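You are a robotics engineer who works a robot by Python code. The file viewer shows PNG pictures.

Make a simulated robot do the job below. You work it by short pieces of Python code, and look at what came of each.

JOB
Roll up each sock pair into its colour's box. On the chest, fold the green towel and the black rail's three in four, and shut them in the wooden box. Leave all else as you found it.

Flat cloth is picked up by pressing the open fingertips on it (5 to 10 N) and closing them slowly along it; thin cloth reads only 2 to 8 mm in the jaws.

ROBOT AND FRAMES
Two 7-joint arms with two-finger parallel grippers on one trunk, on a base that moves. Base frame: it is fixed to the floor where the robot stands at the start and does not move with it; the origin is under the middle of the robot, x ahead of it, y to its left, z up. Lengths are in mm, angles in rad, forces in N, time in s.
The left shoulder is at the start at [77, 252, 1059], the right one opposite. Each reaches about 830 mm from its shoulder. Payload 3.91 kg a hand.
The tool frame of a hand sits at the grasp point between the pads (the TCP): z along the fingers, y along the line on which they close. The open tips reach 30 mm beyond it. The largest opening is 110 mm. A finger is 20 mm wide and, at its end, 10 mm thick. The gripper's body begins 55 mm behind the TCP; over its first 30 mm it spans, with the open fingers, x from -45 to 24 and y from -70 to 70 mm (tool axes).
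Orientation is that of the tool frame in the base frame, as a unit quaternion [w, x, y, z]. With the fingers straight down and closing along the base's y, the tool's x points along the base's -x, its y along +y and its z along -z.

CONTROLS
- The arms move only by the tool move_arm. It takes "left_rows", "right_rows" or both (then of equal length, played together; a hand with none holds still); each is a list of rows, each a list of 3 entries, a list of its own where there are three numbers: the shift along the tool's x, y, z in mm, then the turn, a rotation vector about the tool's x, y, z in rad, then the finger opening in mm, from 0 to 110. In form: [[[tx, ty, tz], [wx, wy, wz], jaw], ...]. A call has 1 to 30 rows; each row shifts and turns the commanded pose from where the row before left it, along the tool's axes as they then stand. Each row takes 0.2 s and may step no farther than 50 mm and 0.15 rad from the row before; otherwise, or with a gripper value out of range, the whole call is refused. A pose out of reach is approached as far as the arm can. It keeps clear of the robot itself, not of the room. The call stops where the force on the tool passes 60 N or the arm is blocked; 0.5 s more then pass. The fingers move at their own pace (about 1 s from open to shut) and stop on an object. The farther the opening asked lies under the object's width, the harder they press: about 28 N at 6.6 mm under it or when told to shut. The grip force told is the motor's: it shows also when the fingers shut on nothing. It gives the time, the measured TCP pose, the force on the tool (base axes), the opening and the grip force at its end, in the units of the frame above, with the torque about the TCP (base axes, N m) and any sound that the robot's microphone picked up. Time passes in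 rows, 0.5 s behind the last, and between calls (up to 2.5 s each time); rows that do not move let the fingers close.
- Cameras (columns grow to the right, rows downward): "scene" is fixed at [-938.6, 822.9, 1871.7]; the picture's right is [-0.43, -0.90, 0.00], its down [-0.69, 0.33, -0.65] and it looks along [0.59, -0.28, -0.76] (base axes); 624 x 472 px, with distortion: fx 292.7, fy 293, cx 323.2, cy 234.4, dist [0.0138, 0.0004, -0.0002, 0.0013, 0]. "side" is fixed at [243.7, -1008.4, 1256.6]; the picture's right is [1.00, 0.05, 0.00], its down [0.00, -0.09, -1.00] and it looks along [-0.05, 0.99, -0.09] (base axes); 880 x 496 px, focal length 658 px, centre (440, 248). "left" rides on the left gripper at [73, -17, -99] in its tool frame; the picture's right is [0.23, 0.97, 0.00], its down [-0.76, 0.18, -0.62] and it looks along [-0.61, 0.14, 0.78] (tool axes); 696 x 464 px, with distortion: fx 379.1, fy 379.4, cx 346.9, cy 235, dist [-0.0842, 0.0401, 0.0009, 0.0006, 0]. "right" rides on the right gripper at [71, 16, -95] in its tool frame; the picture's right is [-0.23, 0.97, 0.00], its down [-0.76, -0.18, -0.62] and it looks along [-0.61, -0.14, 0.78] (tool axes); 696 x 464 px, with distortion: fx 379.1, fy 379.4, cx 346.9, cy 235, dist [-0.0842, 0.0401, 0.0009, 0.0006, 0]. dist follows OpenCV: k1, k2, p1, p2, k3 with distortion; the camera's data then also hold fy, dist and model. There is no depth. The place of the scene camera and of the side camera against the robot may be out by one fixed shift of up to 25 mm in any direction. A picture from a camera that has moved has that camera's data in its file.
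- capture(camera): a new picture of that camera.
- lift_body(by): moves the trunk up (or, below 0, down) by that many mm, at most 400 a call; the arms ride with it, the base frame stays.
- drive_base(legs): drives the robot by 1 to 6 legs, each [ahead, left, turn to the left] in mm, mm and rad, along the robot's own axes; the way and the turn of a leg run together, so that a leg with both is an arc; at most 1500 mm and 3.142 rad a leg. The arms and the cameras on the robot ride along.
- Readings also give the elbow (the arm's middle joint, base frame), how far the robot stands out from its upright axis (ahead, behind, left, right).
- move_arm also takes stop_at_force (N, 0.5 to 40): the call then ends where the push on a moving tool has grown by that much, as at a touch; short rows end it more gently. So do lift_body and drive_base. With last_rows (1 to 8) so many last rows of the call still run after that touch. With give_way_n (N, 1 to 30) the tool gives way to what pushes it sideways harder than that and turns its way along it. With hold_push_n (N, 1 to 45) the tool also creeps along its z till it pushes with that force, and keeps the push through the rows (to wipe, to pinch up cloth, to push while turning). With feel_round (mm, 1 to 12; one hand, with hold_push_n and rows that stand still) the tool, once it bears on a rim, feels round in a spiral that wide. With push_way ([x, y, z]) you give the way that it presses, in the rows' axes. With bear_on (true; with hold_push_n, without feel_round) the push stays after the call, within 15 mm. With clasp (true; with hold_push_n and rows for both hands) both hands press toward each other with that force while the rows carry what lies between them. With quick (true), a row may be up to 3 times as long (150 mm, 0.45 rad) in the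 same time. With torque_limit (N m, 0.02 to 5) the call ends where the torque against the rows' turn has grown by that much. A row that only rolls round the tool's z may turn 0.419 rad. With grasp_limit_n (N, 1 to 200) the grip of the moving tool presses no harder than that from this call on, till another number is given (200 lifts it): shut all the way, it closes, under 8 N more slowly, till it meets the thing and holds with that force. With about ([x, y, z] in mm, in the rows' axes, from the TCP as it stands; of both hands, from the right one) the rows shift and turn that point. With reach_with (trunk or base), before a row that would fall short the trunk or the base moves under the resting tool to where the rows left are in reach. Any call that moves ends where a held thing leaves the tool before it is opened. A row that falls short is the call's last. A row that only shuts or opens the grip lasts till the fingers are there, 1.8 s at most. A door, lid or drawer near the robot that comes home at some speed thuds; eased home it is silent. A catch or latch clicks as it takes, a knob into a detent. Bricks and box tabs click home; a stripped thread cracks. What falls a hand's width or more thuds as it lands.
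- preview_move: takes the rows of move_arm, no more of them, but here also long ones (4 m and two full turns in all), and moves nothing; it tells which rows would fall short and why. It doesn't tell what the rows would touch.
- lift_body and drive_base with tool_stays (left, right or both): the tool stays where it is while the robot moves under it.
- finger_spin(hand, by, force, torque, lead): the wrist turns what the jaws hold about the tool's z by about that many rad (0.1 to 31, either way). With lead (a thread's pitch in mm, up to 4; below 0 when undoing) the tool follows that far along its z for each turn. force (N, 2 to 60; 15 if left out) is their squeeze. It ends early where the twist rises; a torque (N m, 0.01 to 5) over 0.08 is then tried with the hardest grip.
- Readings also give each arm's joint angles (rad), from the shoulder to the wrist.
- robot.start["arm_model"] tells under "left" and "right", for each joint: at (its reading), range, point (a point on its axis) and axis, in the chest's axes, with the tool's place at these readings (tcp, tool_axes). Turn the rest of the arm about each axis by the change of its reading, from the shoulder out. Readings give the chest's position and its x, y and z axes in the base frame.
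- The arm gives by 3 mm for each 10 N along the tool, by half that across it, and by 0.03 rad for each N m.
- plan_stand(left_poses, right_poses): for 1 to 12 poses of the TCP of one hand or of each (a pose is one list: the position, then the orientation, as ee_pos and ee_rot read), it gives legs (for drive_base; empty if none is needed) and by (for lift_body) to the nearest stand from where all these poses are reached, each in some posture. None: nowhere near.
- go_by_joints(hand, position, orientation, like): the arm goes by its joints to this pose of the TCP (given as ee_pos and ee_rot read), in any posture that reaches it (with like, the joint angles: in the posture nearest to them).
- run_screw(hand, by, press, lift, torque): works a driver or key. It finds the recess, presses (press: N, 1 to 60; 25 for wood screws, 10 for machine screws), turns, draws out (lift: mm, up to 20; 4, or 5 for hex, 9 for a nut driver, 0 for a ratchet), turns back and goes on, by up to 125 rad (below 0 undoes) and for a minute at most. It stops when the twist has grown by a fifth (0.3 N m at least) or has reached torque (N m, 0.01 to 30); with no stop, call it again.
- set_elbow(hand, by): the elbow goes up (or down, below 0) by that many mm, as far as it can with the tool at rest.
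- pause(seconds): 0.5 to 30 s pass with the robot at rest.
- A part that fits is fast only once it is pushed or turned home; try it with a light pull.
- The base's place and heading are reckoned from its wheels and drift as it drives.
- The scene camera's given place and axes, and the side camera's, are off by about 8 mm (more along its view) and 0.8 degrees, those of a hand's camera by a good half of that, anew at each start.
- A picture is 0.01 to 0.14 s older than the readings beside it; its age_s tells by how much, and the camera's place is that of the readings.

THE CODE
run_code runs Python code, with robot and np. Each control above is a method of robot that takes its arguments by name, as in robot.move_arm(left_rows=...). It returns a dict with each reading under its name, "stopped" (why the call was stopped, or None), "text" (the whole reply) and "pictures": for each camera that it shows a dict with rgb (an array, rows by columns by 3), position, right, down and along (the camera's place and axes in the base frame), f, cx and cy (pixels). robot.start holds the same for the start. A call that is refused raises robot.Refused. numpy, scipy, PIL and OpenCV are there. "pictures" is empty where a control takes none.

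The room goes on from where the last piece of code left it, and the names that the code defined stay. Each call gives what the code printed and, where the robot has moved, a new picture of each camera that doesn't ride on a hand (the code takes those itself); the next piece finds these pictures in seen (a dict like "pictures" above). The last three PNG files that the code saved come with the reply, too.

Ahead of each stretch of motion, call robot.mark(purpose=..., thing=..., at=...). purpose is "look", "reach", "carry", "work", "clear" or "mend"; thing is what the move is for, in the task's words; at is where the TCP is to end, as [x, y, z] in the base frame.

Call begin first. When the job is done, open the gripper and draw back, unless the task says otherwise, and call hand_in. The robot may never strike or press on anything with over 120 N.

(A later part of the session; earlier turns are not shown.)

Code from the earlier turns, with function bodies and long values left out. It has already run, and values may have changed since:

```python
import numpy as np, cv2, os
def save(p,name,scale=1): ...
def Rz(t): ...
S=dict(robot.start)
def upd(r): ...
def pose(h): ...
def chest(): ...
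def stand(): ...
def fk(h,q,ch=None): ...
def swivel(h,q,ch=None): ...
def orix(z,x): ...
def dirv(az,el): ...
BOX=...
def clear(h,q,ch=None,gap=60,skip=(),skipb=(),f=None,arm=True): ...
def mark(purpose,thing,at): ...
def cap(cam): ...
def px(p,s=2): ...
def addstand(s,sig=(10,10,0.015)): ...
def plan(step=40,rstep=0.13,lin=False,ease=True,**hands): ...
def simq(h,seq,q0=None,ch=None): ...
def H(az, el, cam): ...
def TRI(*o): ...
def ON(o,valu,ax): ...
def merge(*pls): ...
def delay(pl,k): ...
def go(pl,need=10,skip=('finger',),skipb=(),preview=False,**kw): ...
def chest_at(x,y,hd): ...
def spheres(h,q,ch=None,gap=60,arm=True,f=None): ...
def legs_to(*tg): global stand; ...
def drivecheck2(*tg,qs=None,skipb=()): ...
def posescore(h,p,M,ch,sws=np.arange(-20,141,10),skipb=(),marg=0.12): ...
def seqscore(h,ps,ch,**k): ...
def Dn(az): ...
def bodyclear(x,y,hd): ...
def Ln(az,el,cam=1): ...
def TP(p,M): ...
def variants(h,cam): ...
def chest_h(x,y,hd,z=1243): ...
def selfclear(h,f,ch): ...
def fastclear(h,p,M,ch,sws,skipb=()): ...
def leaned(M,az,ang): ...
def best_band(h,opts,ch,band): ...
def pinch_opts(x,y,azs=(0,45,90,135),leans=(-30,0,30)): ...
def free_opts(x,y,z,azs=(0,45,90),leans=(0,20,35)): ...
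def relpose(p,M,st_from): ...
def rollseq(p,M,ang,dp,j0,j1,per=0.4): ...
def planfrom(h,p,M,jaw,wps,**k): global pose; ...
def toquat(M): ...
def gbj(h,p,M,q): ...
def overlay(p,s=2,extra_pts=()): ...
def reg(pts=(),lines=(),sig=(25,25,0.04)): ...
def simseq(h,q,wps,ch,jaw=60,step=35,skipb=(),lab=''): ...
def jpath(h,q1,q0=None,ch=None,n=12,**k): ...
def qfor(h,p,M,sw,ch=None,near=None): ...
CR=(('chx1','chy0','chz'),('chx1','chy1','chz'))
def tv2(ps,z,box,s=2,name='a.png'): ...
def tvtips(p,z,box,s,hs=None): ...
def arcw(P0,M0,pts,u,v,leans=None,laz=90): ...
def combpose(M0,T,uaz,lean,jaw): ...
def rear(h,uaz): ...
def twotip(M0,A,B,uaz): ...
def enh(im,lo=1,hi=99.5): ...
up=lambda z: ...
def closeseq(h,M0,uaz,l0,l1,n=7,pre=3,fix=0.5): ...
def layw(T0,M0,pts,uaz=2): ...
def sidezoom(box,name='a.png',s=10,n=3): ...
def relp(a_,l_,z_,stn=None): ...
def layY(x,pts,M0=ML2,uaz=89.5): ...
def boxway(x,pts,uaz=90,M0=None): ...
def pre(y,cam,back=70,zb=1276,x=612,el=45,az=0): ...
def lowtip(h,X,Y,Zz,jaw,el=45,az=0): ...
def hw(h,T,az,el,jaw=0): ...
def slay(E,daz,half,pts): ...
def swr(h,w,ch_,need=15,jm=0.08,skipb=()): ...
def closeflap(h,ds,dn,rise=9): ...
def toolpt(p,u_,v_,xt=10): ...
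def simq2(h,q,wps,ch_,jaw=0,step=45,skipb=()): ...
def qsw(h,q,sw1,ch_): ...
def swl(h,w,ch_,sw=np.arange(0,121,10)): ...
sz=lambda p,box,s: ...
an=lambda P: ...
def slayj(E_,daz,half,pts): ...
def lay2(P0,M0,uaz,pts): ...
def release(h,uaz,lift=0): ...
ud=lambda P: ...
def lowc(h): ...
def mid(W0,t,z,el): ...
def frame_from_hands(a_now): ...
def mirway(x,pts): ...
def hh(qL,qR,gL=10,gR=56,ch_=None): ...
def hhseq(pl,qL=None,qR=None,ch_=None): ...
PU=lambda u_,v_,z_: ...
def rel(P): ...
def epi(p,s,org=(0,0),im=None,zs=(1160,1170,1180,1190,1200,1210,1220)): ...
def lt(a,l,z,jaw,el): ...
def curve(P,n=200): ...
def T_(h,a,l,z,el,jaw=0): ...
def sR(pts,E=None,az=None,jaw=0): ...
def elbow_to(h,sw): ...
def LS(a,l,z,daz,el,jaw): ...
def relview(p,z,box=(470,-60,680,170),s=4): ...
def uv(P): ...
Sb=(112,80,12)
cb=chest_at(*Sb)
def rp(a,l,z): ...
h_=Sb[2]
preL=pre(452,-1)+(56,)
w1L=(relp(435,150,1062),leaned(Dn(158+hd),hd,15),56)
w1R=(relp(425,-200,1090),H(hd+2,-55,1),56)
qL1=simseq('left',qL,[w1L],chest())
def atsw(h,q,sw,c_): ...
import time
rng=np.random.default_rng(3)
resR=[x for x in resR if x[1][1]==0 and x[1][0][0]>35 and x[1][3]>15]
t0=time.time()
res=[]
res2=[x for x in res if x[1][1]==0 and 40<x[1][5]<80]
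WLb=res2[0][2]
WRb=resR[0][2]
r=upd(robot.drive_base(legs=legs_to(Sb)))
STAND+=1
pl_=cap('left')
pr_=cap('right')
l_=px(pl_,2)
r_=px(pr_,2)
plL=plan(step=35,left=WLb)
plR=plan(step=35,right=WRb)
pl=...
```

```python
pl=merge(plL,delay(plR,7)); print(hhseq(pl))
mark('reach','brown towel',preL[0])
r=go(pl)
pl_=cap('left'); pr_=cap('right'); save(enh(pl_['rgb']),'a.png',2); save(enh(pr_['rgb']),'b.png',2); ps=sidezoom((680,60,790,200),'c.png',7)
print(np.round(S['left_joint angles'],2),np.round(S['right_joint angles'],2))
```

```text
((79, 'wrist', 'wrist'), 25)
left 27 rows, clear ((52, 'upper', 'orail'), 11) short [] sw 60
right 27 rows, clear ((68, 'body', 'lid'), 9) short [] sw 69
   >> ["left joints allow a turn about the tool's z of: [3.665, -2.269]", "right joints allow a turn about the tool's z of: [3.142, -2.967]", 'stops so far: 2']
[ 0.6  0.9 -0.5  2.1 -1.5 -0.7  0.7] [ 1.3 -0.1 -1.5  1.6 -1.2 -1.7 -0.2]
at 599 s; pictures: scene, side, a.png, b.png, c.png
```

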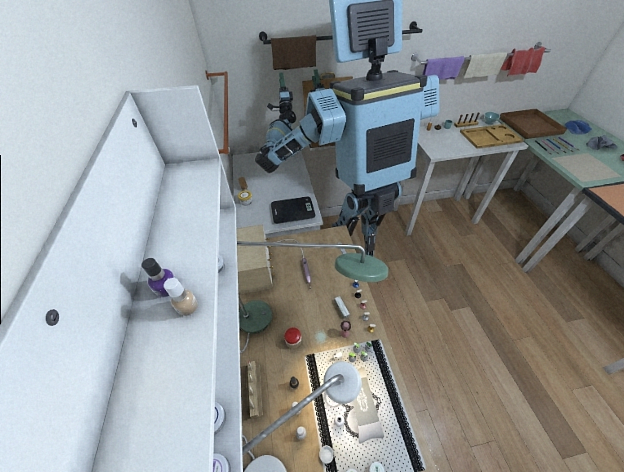

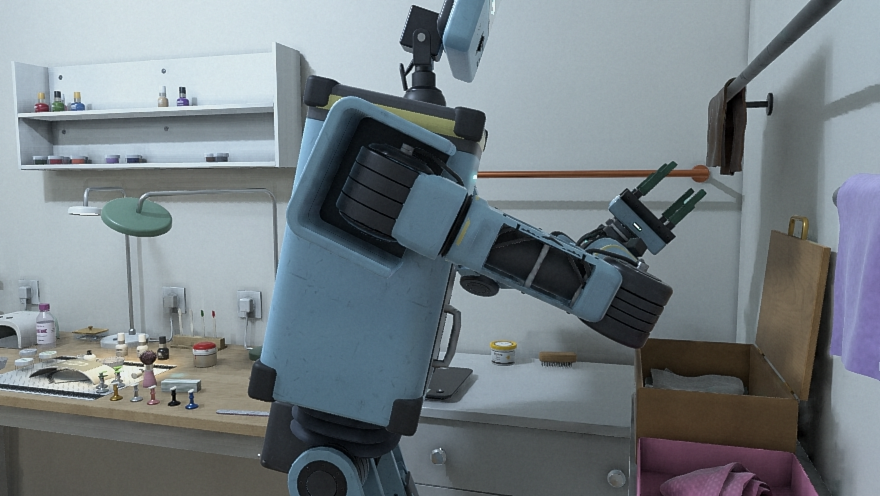

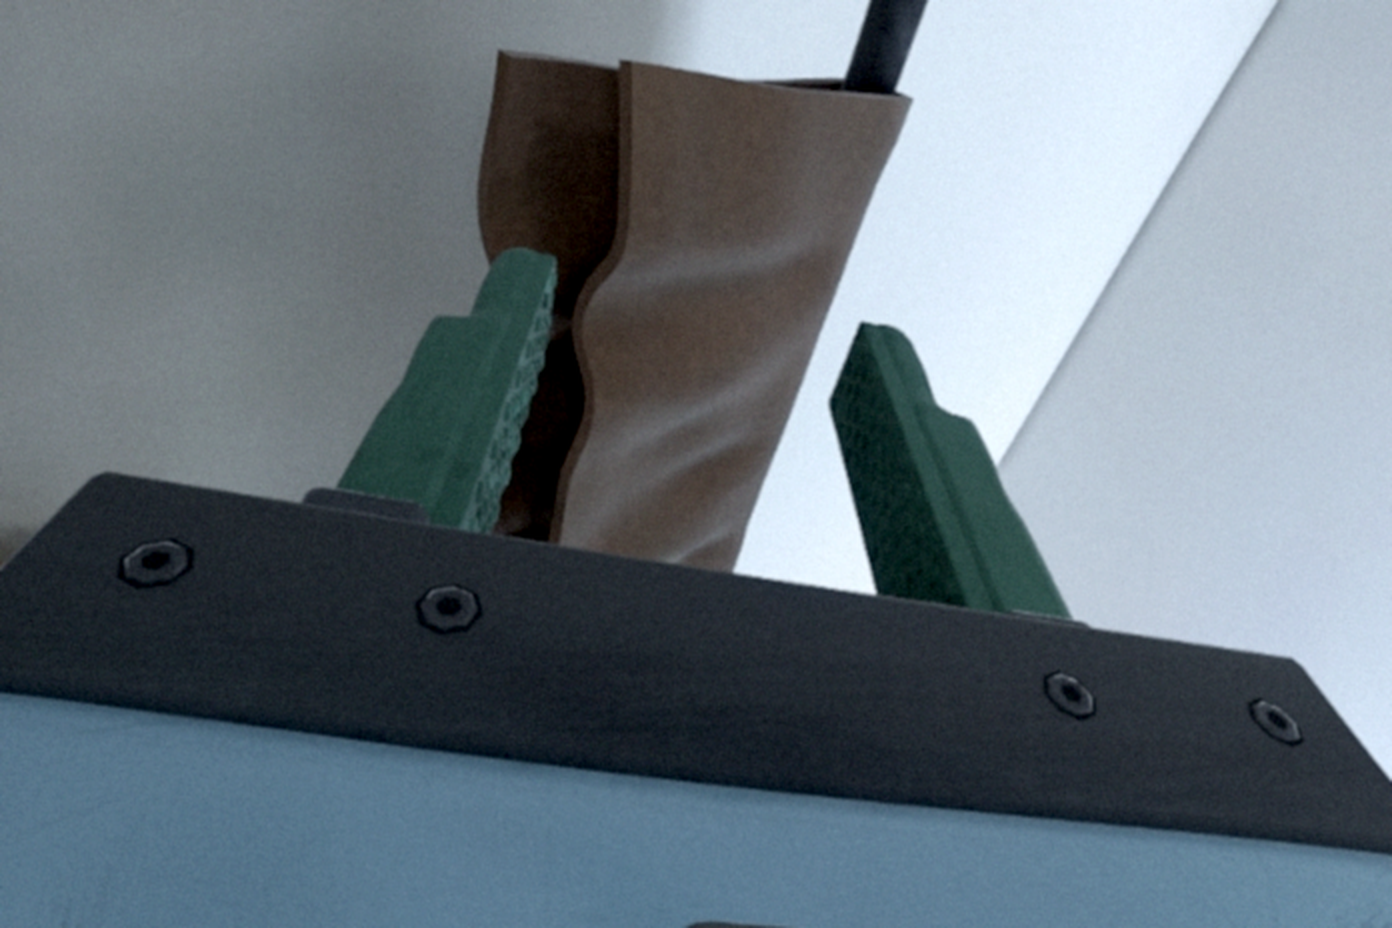

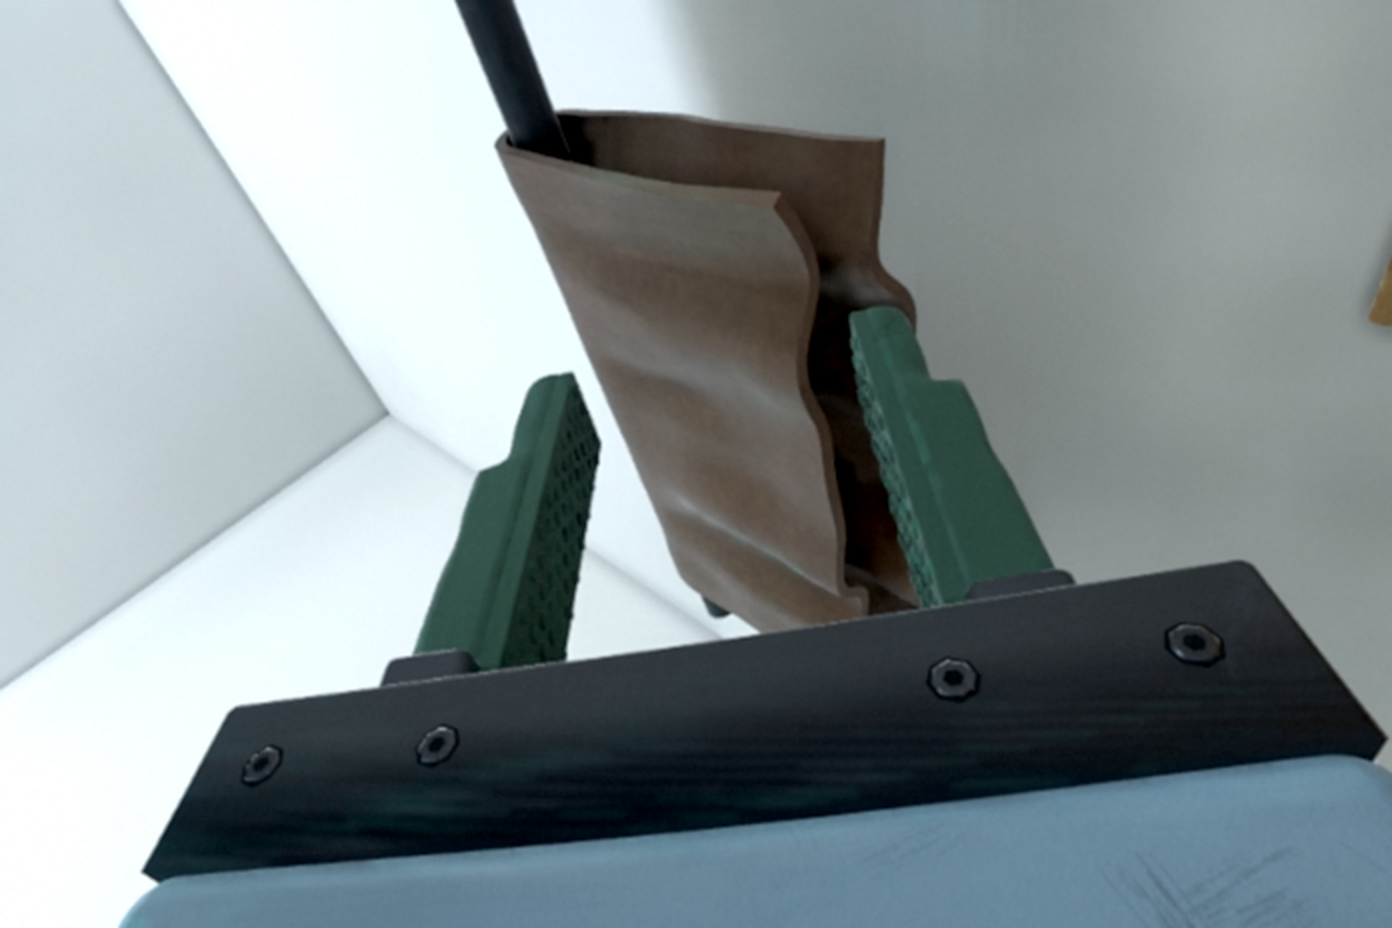

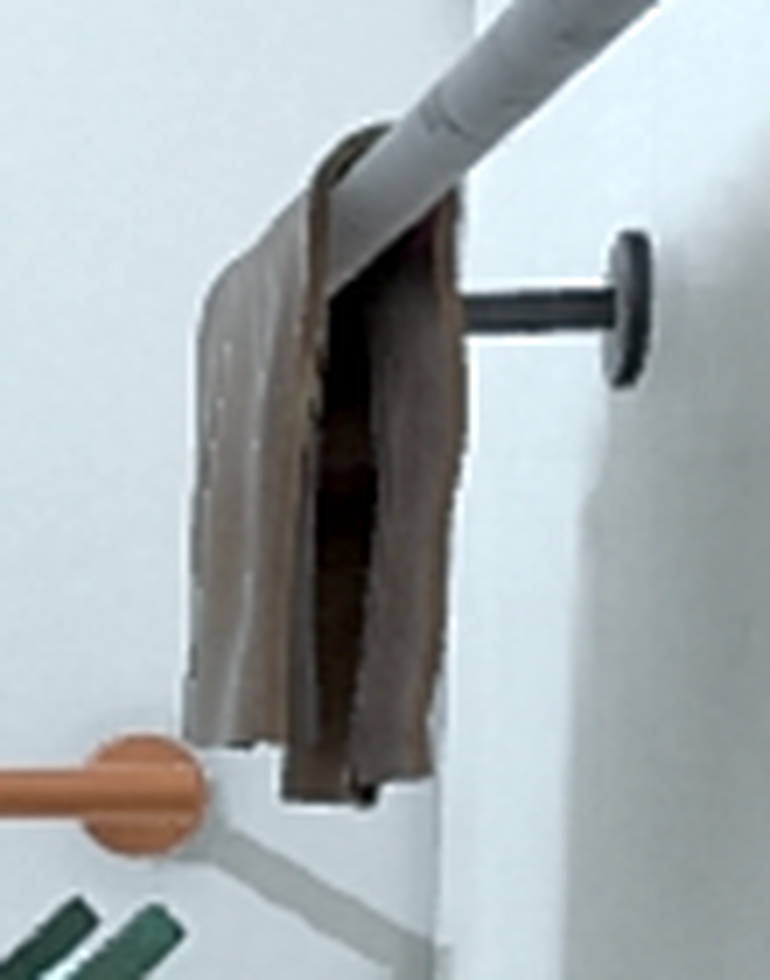

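```python
l_=px(pl_,2); r_=px(pr_,2); s_=sz(ps,(680,60),7)
for nm,o in dict(FR=(r_(776,198),s_(292,742)),BR=(r_(883,140),s_(432,776)),FL=(l_(626,62),s_(186,744)),BL=(l_(500,51),s_(283,800))).items():
    P,e=TRI(*o); print(nm,np.round(P),np.round(e,1))
for z in (1288,1294):
    print('front R',z,[np.round(ON(r_(*u),z,2))[:2].tolist() for u in [(776,198),(800,230),(814,275),(810,325),(805,370),(815,410),(828,450),(836,520),(842,585),(865,600)]])
    print('front L',z,[np.round(ON(l_(*u),z,2))[:2].tolist() for u in [(626,62),(624,150),(620,235),(600,280),(580,320),(585,370),(587,410),(567,470),(555,540)]])
for z in (1270,1276):
    print('back R',z,[np.round(ON(r_(*u),z,2))[:2].tolist() for u in [(883,140),(881,210),(879,255),(900,285),(914,315)]])
    print('back L',z,[np.round(ON(l_(*u),z,2))[:2].tolist() for u in [(500,51),(492,120),(479,195),(484,245)]])
```

```text
FR [ 611.  253. 1281.] [4.6 4.6]
BR [ 642.  252. 1272.] [3.8 3.8]
FL [ 613.  484. 1283.] [0.8 0.8]
BL [ 639.  479. 1268.] [1.3 1.3]
front R 1288 [[612.0, 255.0], [617.0, 267.0], [619.0, 281.0], [613.0, 294.0], [607.0, 306.0], [608.0, 321.0], [609.0, 338.0], [605.0, 367.0], [601.0, 397.0], [610.0, 417.0]]
front L 1288 [[617.0, 483.0], [613.0, 465.0], [609.0, 445.0], [613.0, 431.0], [618.0, 416.0], [613.0, 403.0], [609.0, 391.0], [613.0, 366.0], [614.0, 335.0]]
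front R 1294 [[617.0, 259.0], [623.0, 271.0], [625.0, 286.0], [619.0, 299.0], [613.0, 311.0], [613.0, 327.0], [615.0, 345.0], [611.0, 375.0], [606.0, 407.0], [616.0, 427.0]]
front L 1294 [[623.0, 481.0], [619.0, 462.0], [615.0, 442.0], [619.0, 427.0], [625.0, 412.0], [619.0, 398.0], [615.0, 386.0], [620.0, 359.0], [620.0, 327.0]]
back R 1270 [[633.0, 249.0], [628.0, 265.0], [625.0, 276.0], [632.0, 289.0], [636.0, 301.0]]
back L 1270 [[639.0, 479.0], [640.0, 463.0], [643.0, 443.0], [639.0, 431.0]]
back R 1276 [[641.0, 253.0], [636.0, 270.0], [632.0, 281.0], [640.0, 294.0], [644.0, 307.0]]
back L 1276 [[648.0, 476.0], [649.0, 460.0], [652.0, 439.0], [648.0, 427.0]]
at 599 s; pictures: none, as the robot has not moved
```

```python
WL=[lowtip('left',611,461,1273,48),lowtip('left',622,461,1283,48),lowtip('left',628,461,1296,48),lowtip('left',636,461,1306,48)]
WR=[lowtip('right',610,294,1273,48,az=4),lowtip('right',621,293,1283,48,az=4),lowtip('right',629,286,1296,48,az=4),lowtip('right',640,277,1307,48,az=4)]
pl=plan(step=14,left=WL,right=WR); print(hhseq(pl))
mark('reach','brown towel',WL[-1][0])
r=go(pl,skipb=('brown',))
pl_=cap('left'); pr_=cap('right'); save(enh(pl_['rgb']),'a.png',2); save(enh(pr_['rgb']),'b.png',2); ps=sidezoom((680,70,790,210),'c.png',7)
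```

```text
((69, 'wrist', 'wrist'), 3)
left 9 rows, clear ((127, 'body', 'wallX'), 8) short [] sw 53
right 9 rows, clear ((75, 'upper', 'wbF'), 0) short [] sw 70
   >> ["left joints allow a turn about the tool's z of: [3.665, -5.76]", "right joints allow a turn about the tool's z of: [3.142, -3.316]", 'stops so far: 2']
at 602 s; pictures: scene, side, a.png, b.png, c.png
```

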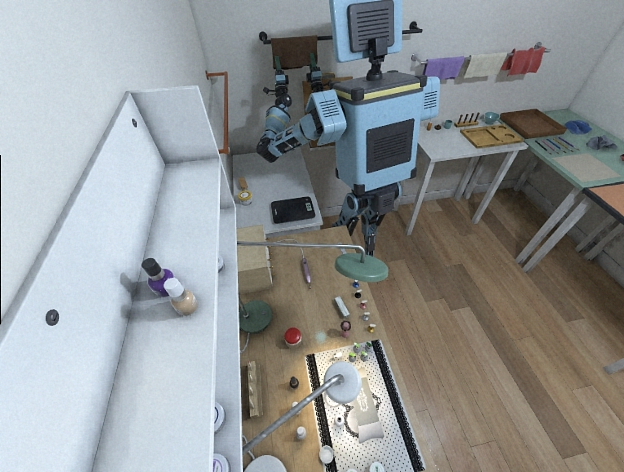

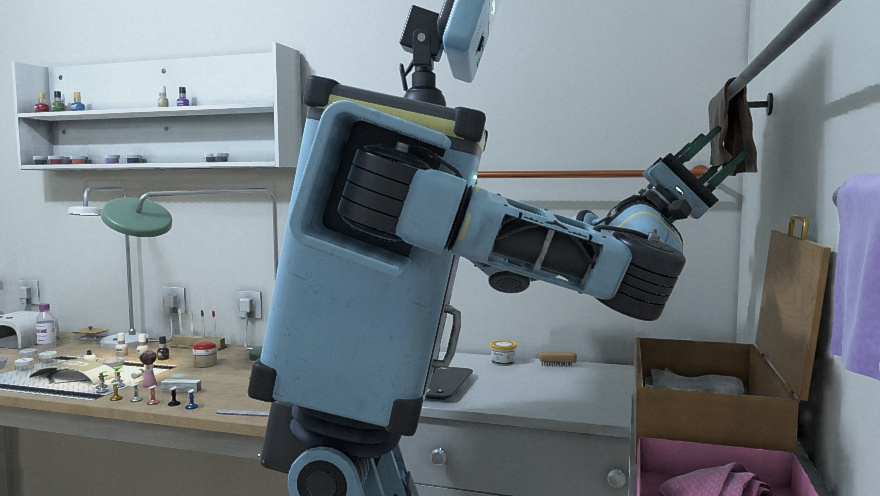

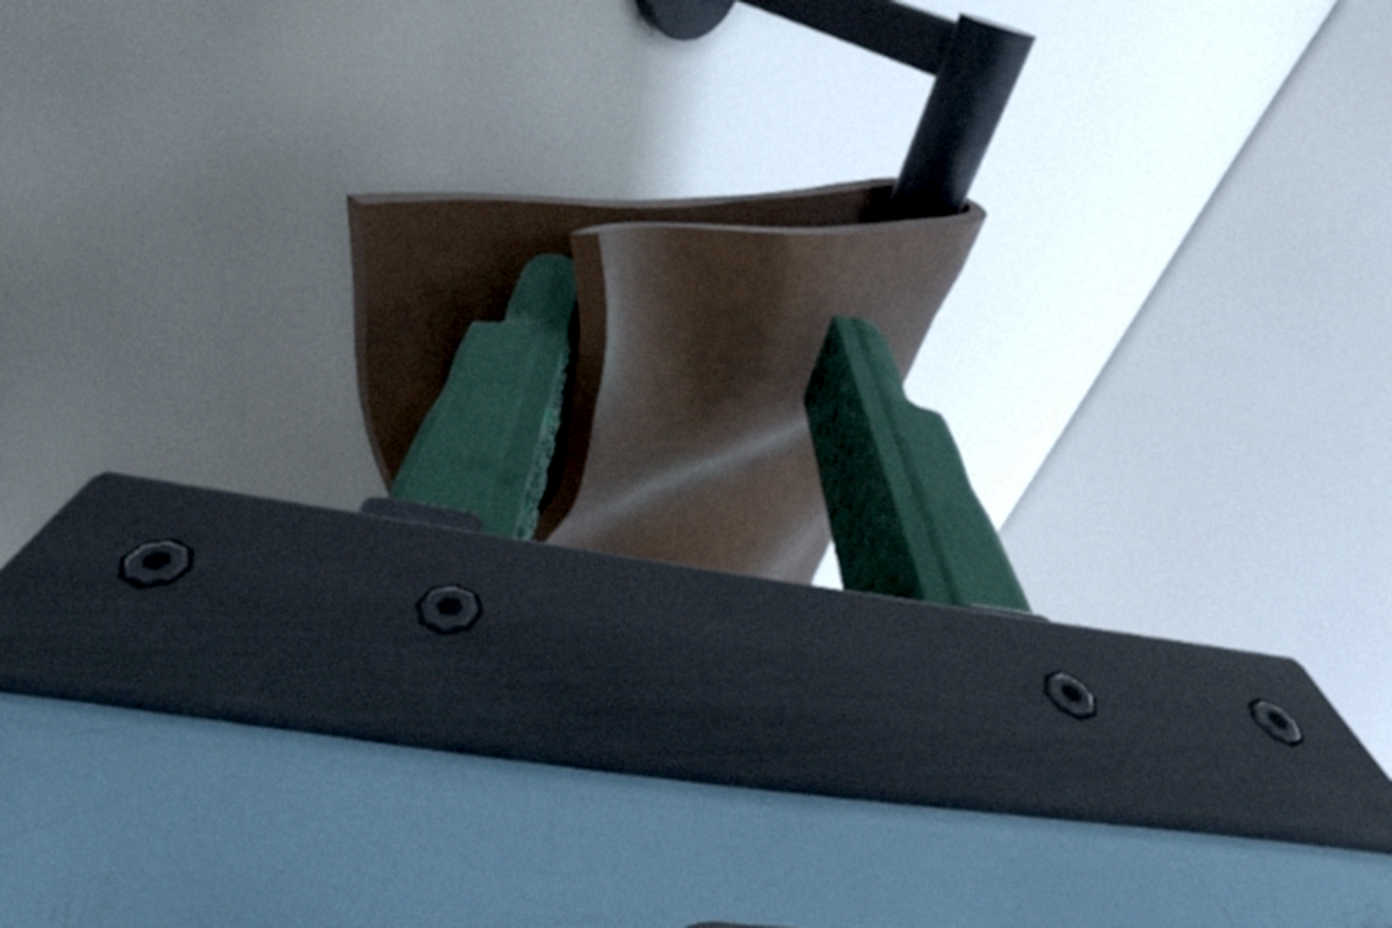

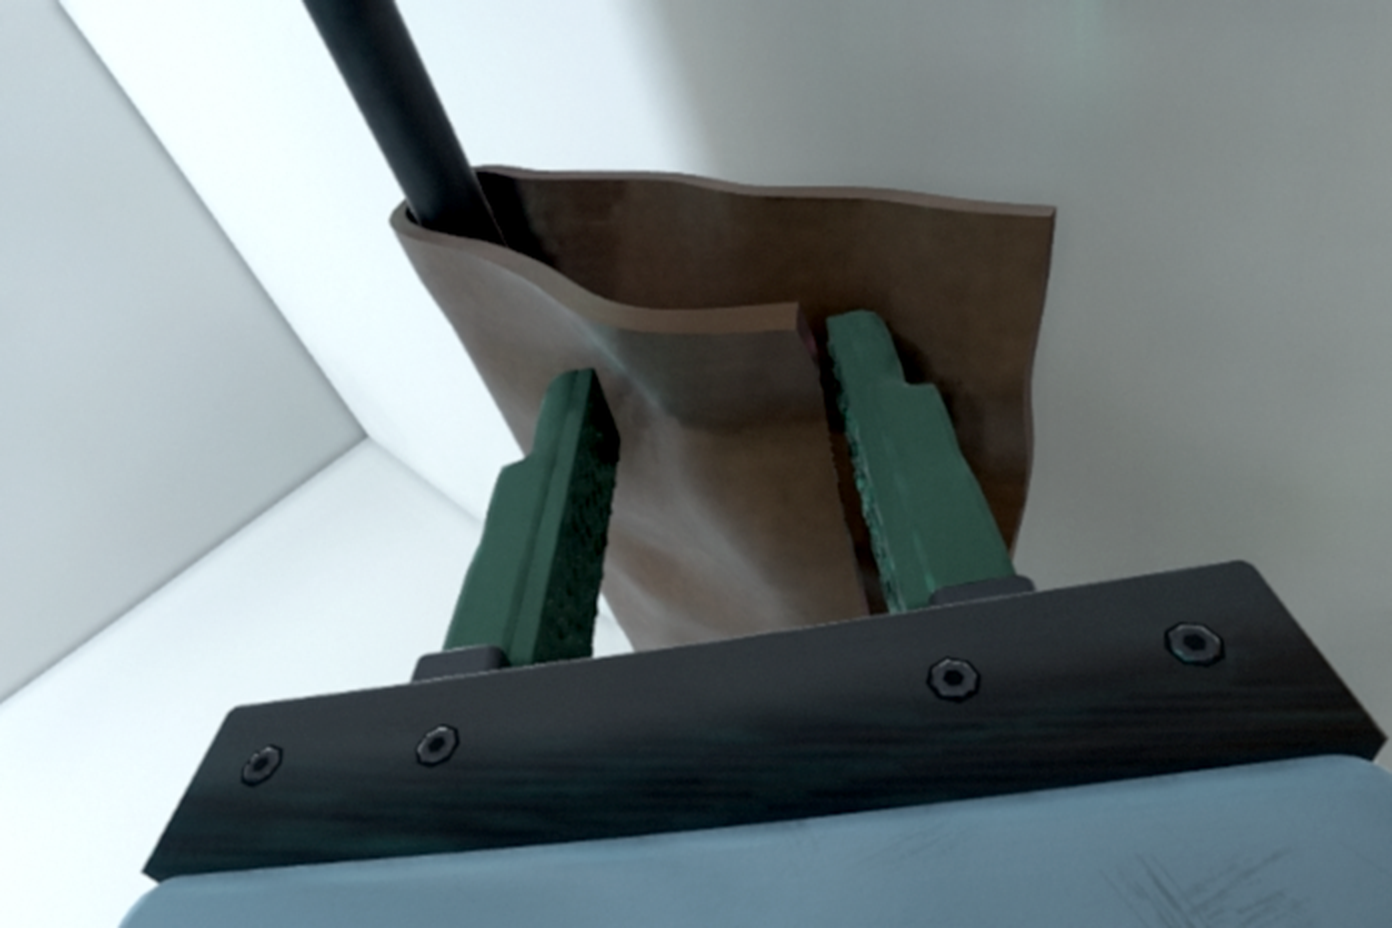

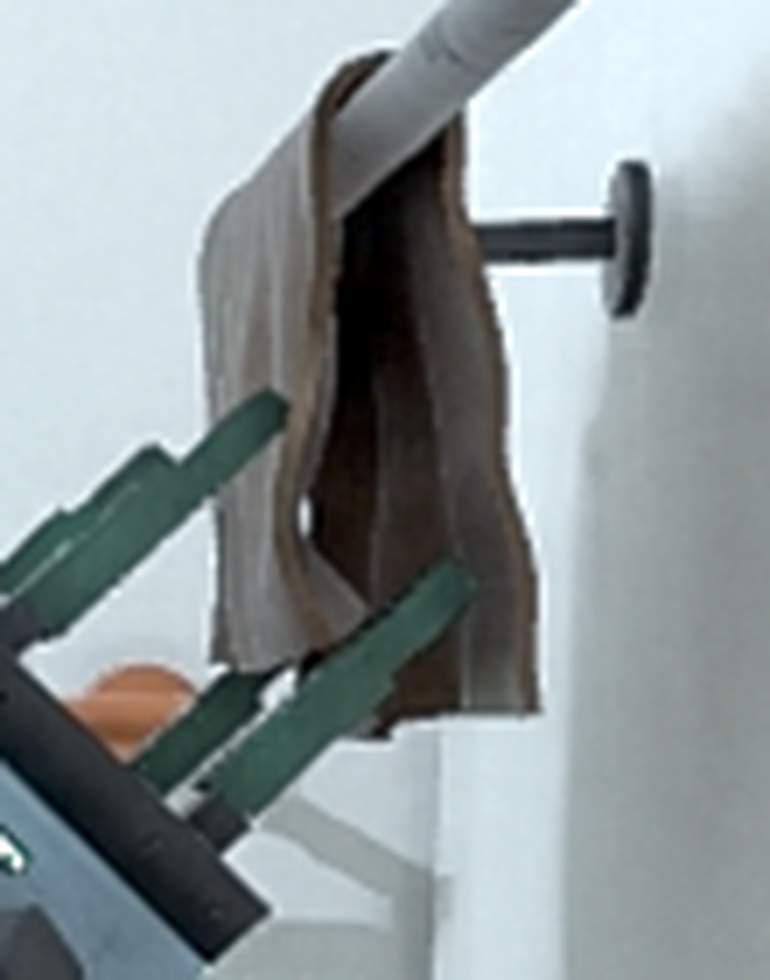

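```python
l_=px(pl_,2); r_=px(pr_,2); s_=sz(ps,(680,70),7)
for nm,h,o in (('FL','left',(l_(585,235),s_(213,662))),('FR','right',(r_(797,315),s_(322,645))),('bowR','right',(r_(630,320),s_(285,560)))):
    P,e=TRI(*o); p,M=pose(h); print(nm,np.round(P),np.round(e,1),'tool',np.round(M.T@(P-p)))
for h,p_,us in (('left',pl_,[(590,300),(588,380),(580,460),(560,520)]),('right',pr_,[(820,370),(828,430),(845,520),(862,600)])):
    print(h,np.round(lowc(h)),[[np.round(toolpt(p_,(u[0]+.5)/2-.5,(u[1]+.5)/2-.5,xt)[1:]).tolist() for xt in (10,0,-10)] for u in us])
```

```text
FL [ 620.  483. 1288.] [2.1 2.1] tool [ 23. -25.   5.]
FR [ 617.  245. 1286.] [3.1 3.1] tool [30. 21. -2.]
bowR [ 606.  241. 1306.] [5.5 5.5] tool [33. -1.  3.]
left [ 636.  460. 1307.] [[[-21.0, 12.0], [-22.0, 32.0], [-22.0, 52.0]], [[-19.0, -11.0], [-19.0, 5.0], [-19.0, 21.0]], [[-18.0, -28.0], [-18.0, -16.0], [-18.0, -3.0]], [[-19.0, -39.0], [-19.0, -28.0], [-19.0, -17.0]]]
right [ 640.  277. 1307.] [[[20.0, 13.0], [21.0, 29.0], [21.0, 44.0]], [[20.0, -5.0], [20.0, 9.0], [20.0, 22.0]], [[20.0, -25.0], [20.0, -15.0], [20.0, -4.0]], [[20.0, -40.0], [20.0, -31.0], [20.0, -23.0]]]
at 602 s; pictures: none, as the robot has not moved
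```

```python
mark('work','brown towel',pose('left')[0])
r=go({'left':closeflap('left',4,3,rise=8),'right':closeflap('right',1,7,rise=8)},skipb=('brown',))
print(S['left_finger_gap'],S['right_finger_gap'])
pl_=cap('left'); pr_=cap('right'); save(enh(pl_['rgb']),'a.png',2); save(enh(pr_['rgb']),'b.png',2); ps=sidezoom((680,70,790,210),'c.png',7)
```

```text
left 8 rows, clear ((113, 'body', 'wallX'), 6) short [] sw 52
right 8 rows, clear ((66, 'body', 'lid'), 5) short [] sw 69
   >> ["left joints allow a turn about the tool's z of: [3.665, -2.443]", "right joints allow a turn about the tool's z of: [3.142, -3.491]", 'stops so far: 2']
3.1 3.1
at 605 s; pictures: scene, side, a.png, b.png, c.png
```

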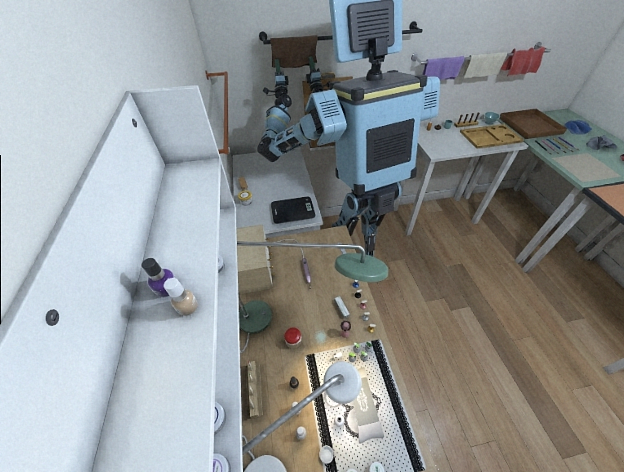

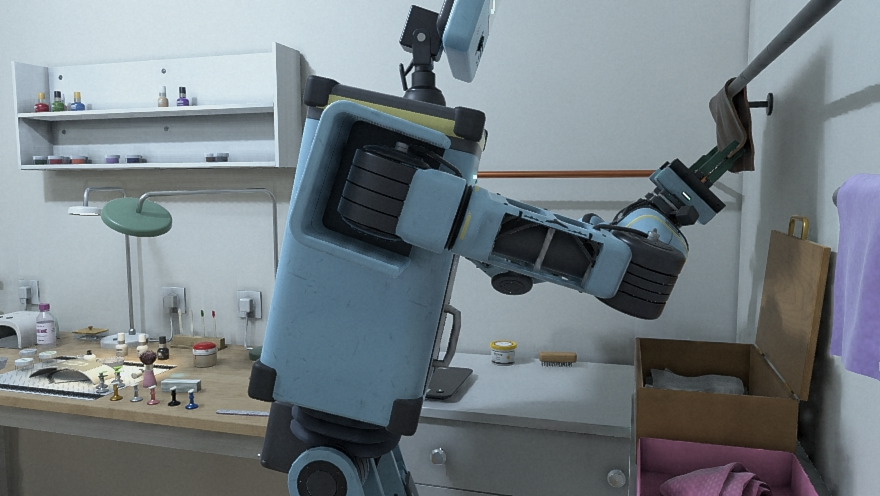

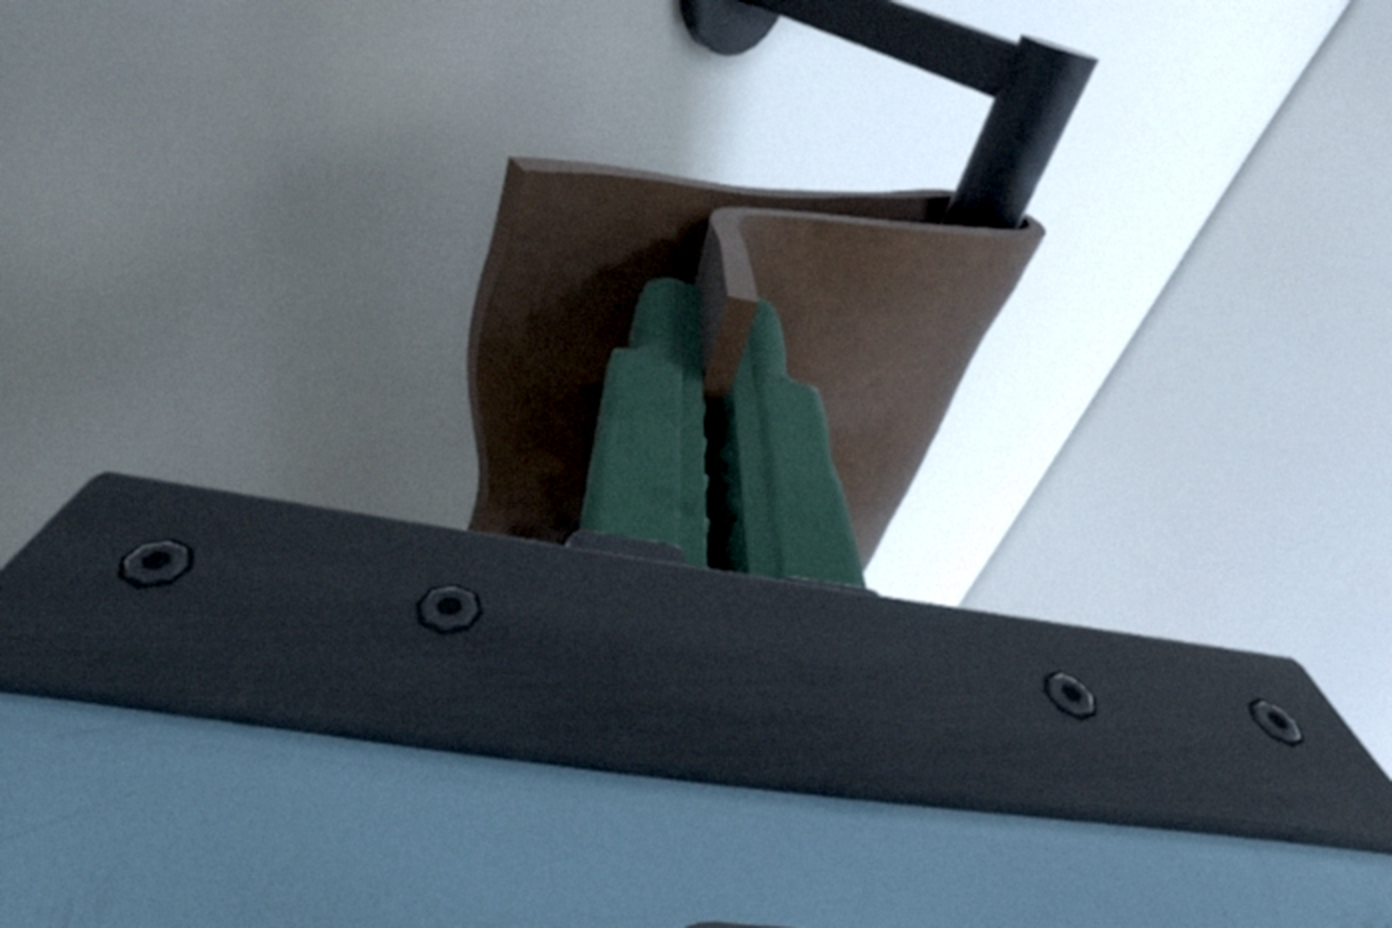

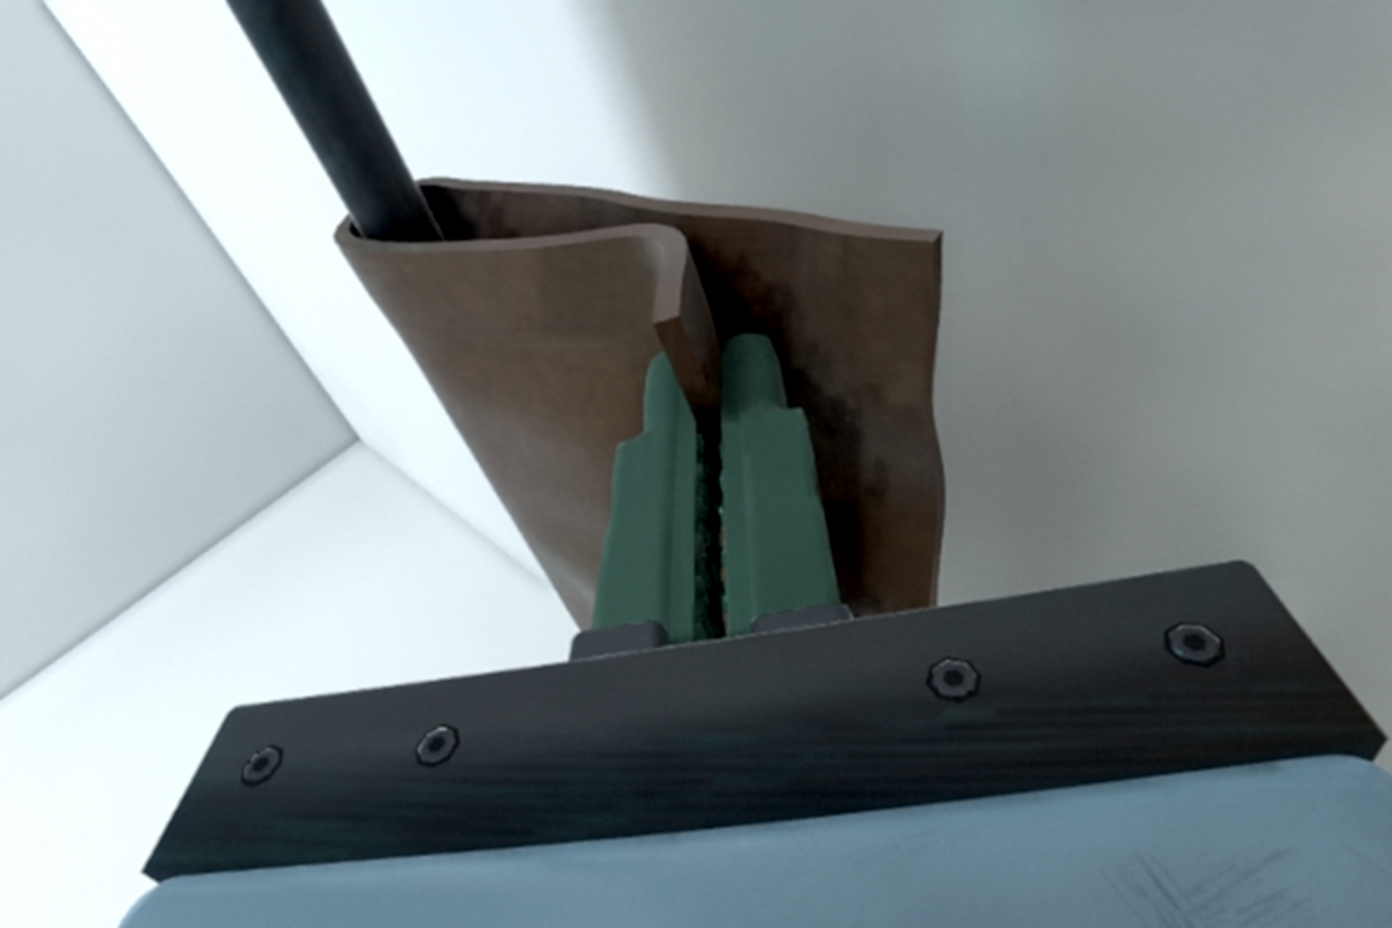

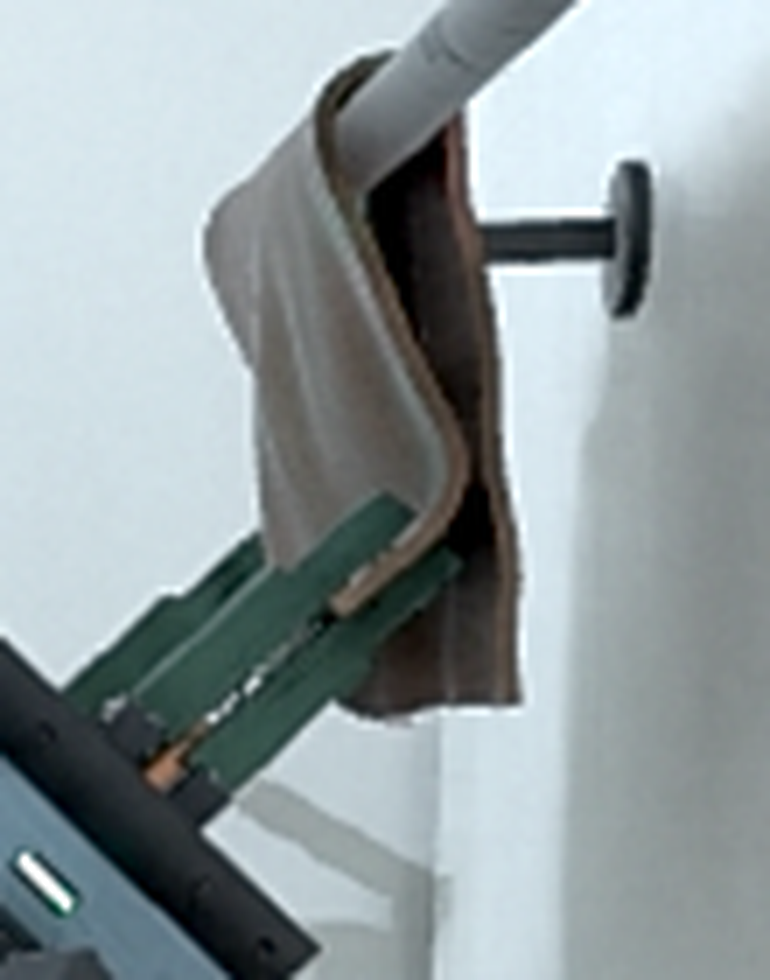

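```python
print('overlap',30-toolpt(pl_,715/2,392/2,10)[2],30-toolpt(pr_,705/2,410/2,10)[2])
TL=pose('left')[0]+30*pose('left')[1][:,2]; TR=pose('right')[0]+30*pose('right')[1][:,2]; print(TL,TR)
BOX.pop('brown',None)
qL=np.array(S['left_joint angles']); qR=np.array(S['right_joint angles']); ch0=chest()
wl=hw('left',[596,TL[1]+2,1258],2,8); wr=hw('right',[600,TR[1]-2.5,1258],4,8)
q1=simseq('left',qL,[wl],ch0,jaw=0); q2=simseq('right',qR,[wr],ch0,jaw=0); print(hh(q1,q2,3,3))
P1=(50,38,18); C=(68,44,52)
drivecheck2(P1,C,qs={'left':q1,'right':q2})
cC=chest_at(*C); E=(268,476); DAZ=52; HALF=94
Wall=slay(E,DAZ,HALF,[(20,1130,-28),(-10,1062,-42),(30,1036,-46),(98,978,-50),(158,917,-50),(200,871,-48),(156,880,-51),(110,868,-54),(70,830,-54),(41,799,-52),(-21,872,-56)])
print(np.round(fk('left',q1,cC)['p']),np.round(fk('right',q2,cC)['p']))
simseq('left',q1,Wall['left'],cC,jaw=0)
for sw in (None,85,96): simseq('right',q2 if sw is None else atsw('right',q2,sw,cC),Wall['right'],cC,jaw=0,lab=str(sw))
for sw in (70,80): simseq('left',atsw('left',q1,sw,cC),Wall['left'],cC,jaw=0,lab=str(sw))
```

```text
overlap 37.871593375064506 22.39052334798083
[ 632.3  460.4 1315.3] [ 634.1  277.6 1314.1]
     left 6 clear ((61, 'upper', 'orail'), 5) self 133 short [] jm 0.24 minq4 1.95 sw [54, 71, 75] [1.1, 1.2, -0.8, 2.3, -0.1, -0.8, -0.2]
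     right 6 clear ((71, 'upper', 'wbF'), 5) self 13 short [] jm 0.19 minq4 1.45 sw [68, 58, 53] [1.3, -0.2, -1.2, 1.7, -0.7, -1.7, -0.5]
(85, 'wrist', 'wrist')
{'left': ((62, 'upper', 'orail'), 0, 0), 'right': ((72, 'upper', 'wbF'), 0, 0)}
[ 163.  632. 1254.] [ 287.  490. 1254.]
     left 25 clear ((39, 'body', 'scale'), 21) self 97 short [] jm 0.06 minq4 1.34 sw [74, 67, 69] [0.9, 0.8, -1.2, 2.2, 0.4, -1.4, -0.4]
    None right 25 clear ((31, 'upper', 'wbF'), 5) self 13 short [] jm 0.0 minq4 0.94 sw [51, 26, 19] [0.6, -0.0, -0.9, 1.8, -0.2, -1.7, -0.7]
    85 right 25 clear ((-15, 'upper', 'wbF'), 22) self 30 short [] jm 0.02 minq4 0.94 sw [83, 61, 56] [1.0, 0.2, -1.4, 1.8, 0.3, -1.7, -0.2]
    96 right 25 clear ((7, 'upper', 'wbF'), 21) self 28 short [] jm 0.04 minq4 0.94 sw [94, 73, 67] [1.2, 0.2, -1.5, 1.8, 0.4, -1.6, -0.0]
    70 left 25 clear ((39, 'body', 'scale'), 21) self 93 short [] jm 0.06 minq4 1.34 sw [69, 61, 64] [0.8, 0.8, -1.0, 2.2, 0.3, -1.4, -0.4]
    80 left 25 clear ((39, 'body', 'scale'), 21) self 100 short [] jm 0.06 minq4 1.34 sw [79, 74, 76] [1.0, 0.9, -1.3, 2.2, 0.4, -1.4, -0.3]
at 605 s; pictures: none, as the robot has not moved
```

```python
for el in (8,16):
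    wl=hw('left',[596,TL[1]+2,1258],2,el); wr=hw('right',[600,TR[1]-2.5,1258],8,el)
    q1=simseq('left',qL,[wl],ch0,jaw=0); q2=simseq('right',qR,[wr],ch0,jaw=0); print(hh(q1,q2,3,3)); drivecheck2(P1,C,qs={'left':q1,'right':q2})
    f=fk('right',q2,cC); print(swl('right',(f['p'],f['M'],0),cC))
    for sw in (100,105,110):
        try: simseq('right',atsw('right',q2,sw,cC),Wall['right'],cC,jaw=0,lab=str(sw))
        except ValueError: print(sw,'no')
for w in Wall['right']: print(np.round(w[0]),swl('right',w,cC))
```

```text
left 6 clear ((61, 'upper', 'orail'), 5) self 133 short [] jm 0.24 minq4 1.95 sw [54, 71, 75] [1.1, 1.2, -0.8, 2.3, -0.1, -0.8, -0.2]
     right 6 clear ((71, 'upper', 'wbF'), 5) self 18 short [] jm 0.24 minq4 1.46 sw [68, 59, 54] [1.3, -0.2, -1.2, 1.7, -0.7, -1.7, -0.5]
(100, 'wrist', 'wrist')
{'left': ((62, 'upper', 'orail'), 0, 0), 'right': ((72, 'upper', 'wbR'), 0, 0)}
  .   .   .  99s 91s 90  99  99  99  99  99  99  99s
    100 right 25 clear ((20, 'upper', 'wbF'), 21) self 31 short [] jm 0.09 minq4 0.95 sw [98, 78, 72] [1.3, 0.2, -1.6, 1.8, 0.5, -1.6, 0.0]
    105 right 25 clear ((35, 'upper', 'wbF'), 21) self 28 short [] jm 0.1 minq4 0.95 sw [103, 84, 78] [1.3, 0.2, -1.7, 1.8, 0.5, -1.5, 0.1]
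    110 right 25 clear ((50, 'upper', 'wbF'), 21) self 25 short [] jm 0.11 minq4 0.95 sw [108, 89, 83] [1.4, 0.2, -1.8, 1.8, 0.6, -1.5, 0.2]
     left 5 clear ((88, 'upper', 'orail'), 4) self 133 short [] jm 0.27 minq4 1.95 sw [54, 66, 73] [0.9, 1.1, -0.7, 2.2, -0.4, -0.7, -0.0]
     right 5 clear ((71, 'upper', 'wbF'), 4) self 22 short [] jm 0.28 minq4 1.46 sw [68, 62, 57] [1.3, -0.1, -1.3, 1.7, -0.8, -1.6, -0.4]
(100, 'wrist', 'wrist')
{'left': ((68, 'finger', 'orail'), 1, 15), 'right': ((72, 'upper', 'wbF'), 0, 1)}
  .   .  99s 98s 80s 77  90  99  99  99  99  99  99s
    100 right 26 clear ((11, 'upper', 'wbF'), 22) self 31 short [] jm 0.09 minq4 0.94 sw [98, 75, 69] [1.2, 0.2, -1.6, 1.8, 0.4, -1.6, 0.0]
    105 right 26 clear ((24, 'upper', 'wbF'), 22) self 28 short [] jm 0.08 minq4 0.94 sw [103, 80, 74] [1.3, 0.2, -1.6, 1.8, 0.5, -1.6, 0.1]
    110 right 26 clear ((39, 'upper', 'wbF'), 22) self 24 short [] jm 0.08 minq4 0.94 sw [108, 85, 79] [1.4, 0.2, -1.7, 1.8, 0.5, -1.5, 0.1]
[ 338.  413. 1144.]   .  99s 78s 44  28   .   .  99  99  99  89  73  79 
[ 322.  393. 1082.]  99s 99s  .   .   .   .   .  98  99  99  99  81  83 
[ 348.  425. 1058.]  99s 99s 65s 32  16  27  58  96  99  99  99  84  81 
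[ 391.  480. 1001.]  99s 89s 56  30  18  27  52  84  99  99  99  99  99 
[427. 527. 940.]  92s 84s 59s 40  30  33  48  69  87  92  92  92  92 
[453. 560. 893.]  81s 72s 64s 58  51  51  53  56  61  68  77  84  91 
[426. 526. 903.]  84s 82s 61s 41  30  29  39  57  68  78  84  84  84 
[399. 491. 892.]  73s 73s 60s 34  16  12  24  46  66  74  74  74  74 
[374. 459. 854.]  79s 79s 67  37  12  -2   4  25  52  62  74  79  79 
[356. 436. 823.]  48s 48s 48  43  15  -5  -8   8  34  48  48  48  48 
[319. 388. 897.]  99s 99s 69  33   0 -16  -1  30  66  97  99  99  99
at 605 s; pictures: none, as the robot has not moved
```

```python
wl=hw('left',[596,TL[1]+2,1258],2,10); wr=hw('right',[600,TR[1]-2,1258],7,10)
pl=plan(step=16,rstep=0.1,left=[wl],right=[wr]); print(hhseq(pl))
mark('carry','brown towel',[268,476,1130])
r=go(pl); print(S['left_finger_gap'],S['right_finger_gap'],S['left_wrist_force'],S['right_wrist_force'])
ps=sidezoom((660,60,800,240),'c.png',5)
```

```text
((86, 'wrist', 'wrist'), 0)
left 8 rows, clear ((67, 'upper', 'orail'), 7) short [] sw 75
right 8 rows, clear ((71, 'upper', 'wbR'), 7) short [] sw 54
   >> ["left joints allow a turn about the tool's z of: [3.316, -4.538]", "right joints allow a turn about the tool's z of: [1.222, -3.491]", 'stops so far: 2']
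3.1 2.7 [0.0, 0.0, -0.2] [0.3, 0.1, 1.0]
at 607 s; pictures: scene, side, c.png
```

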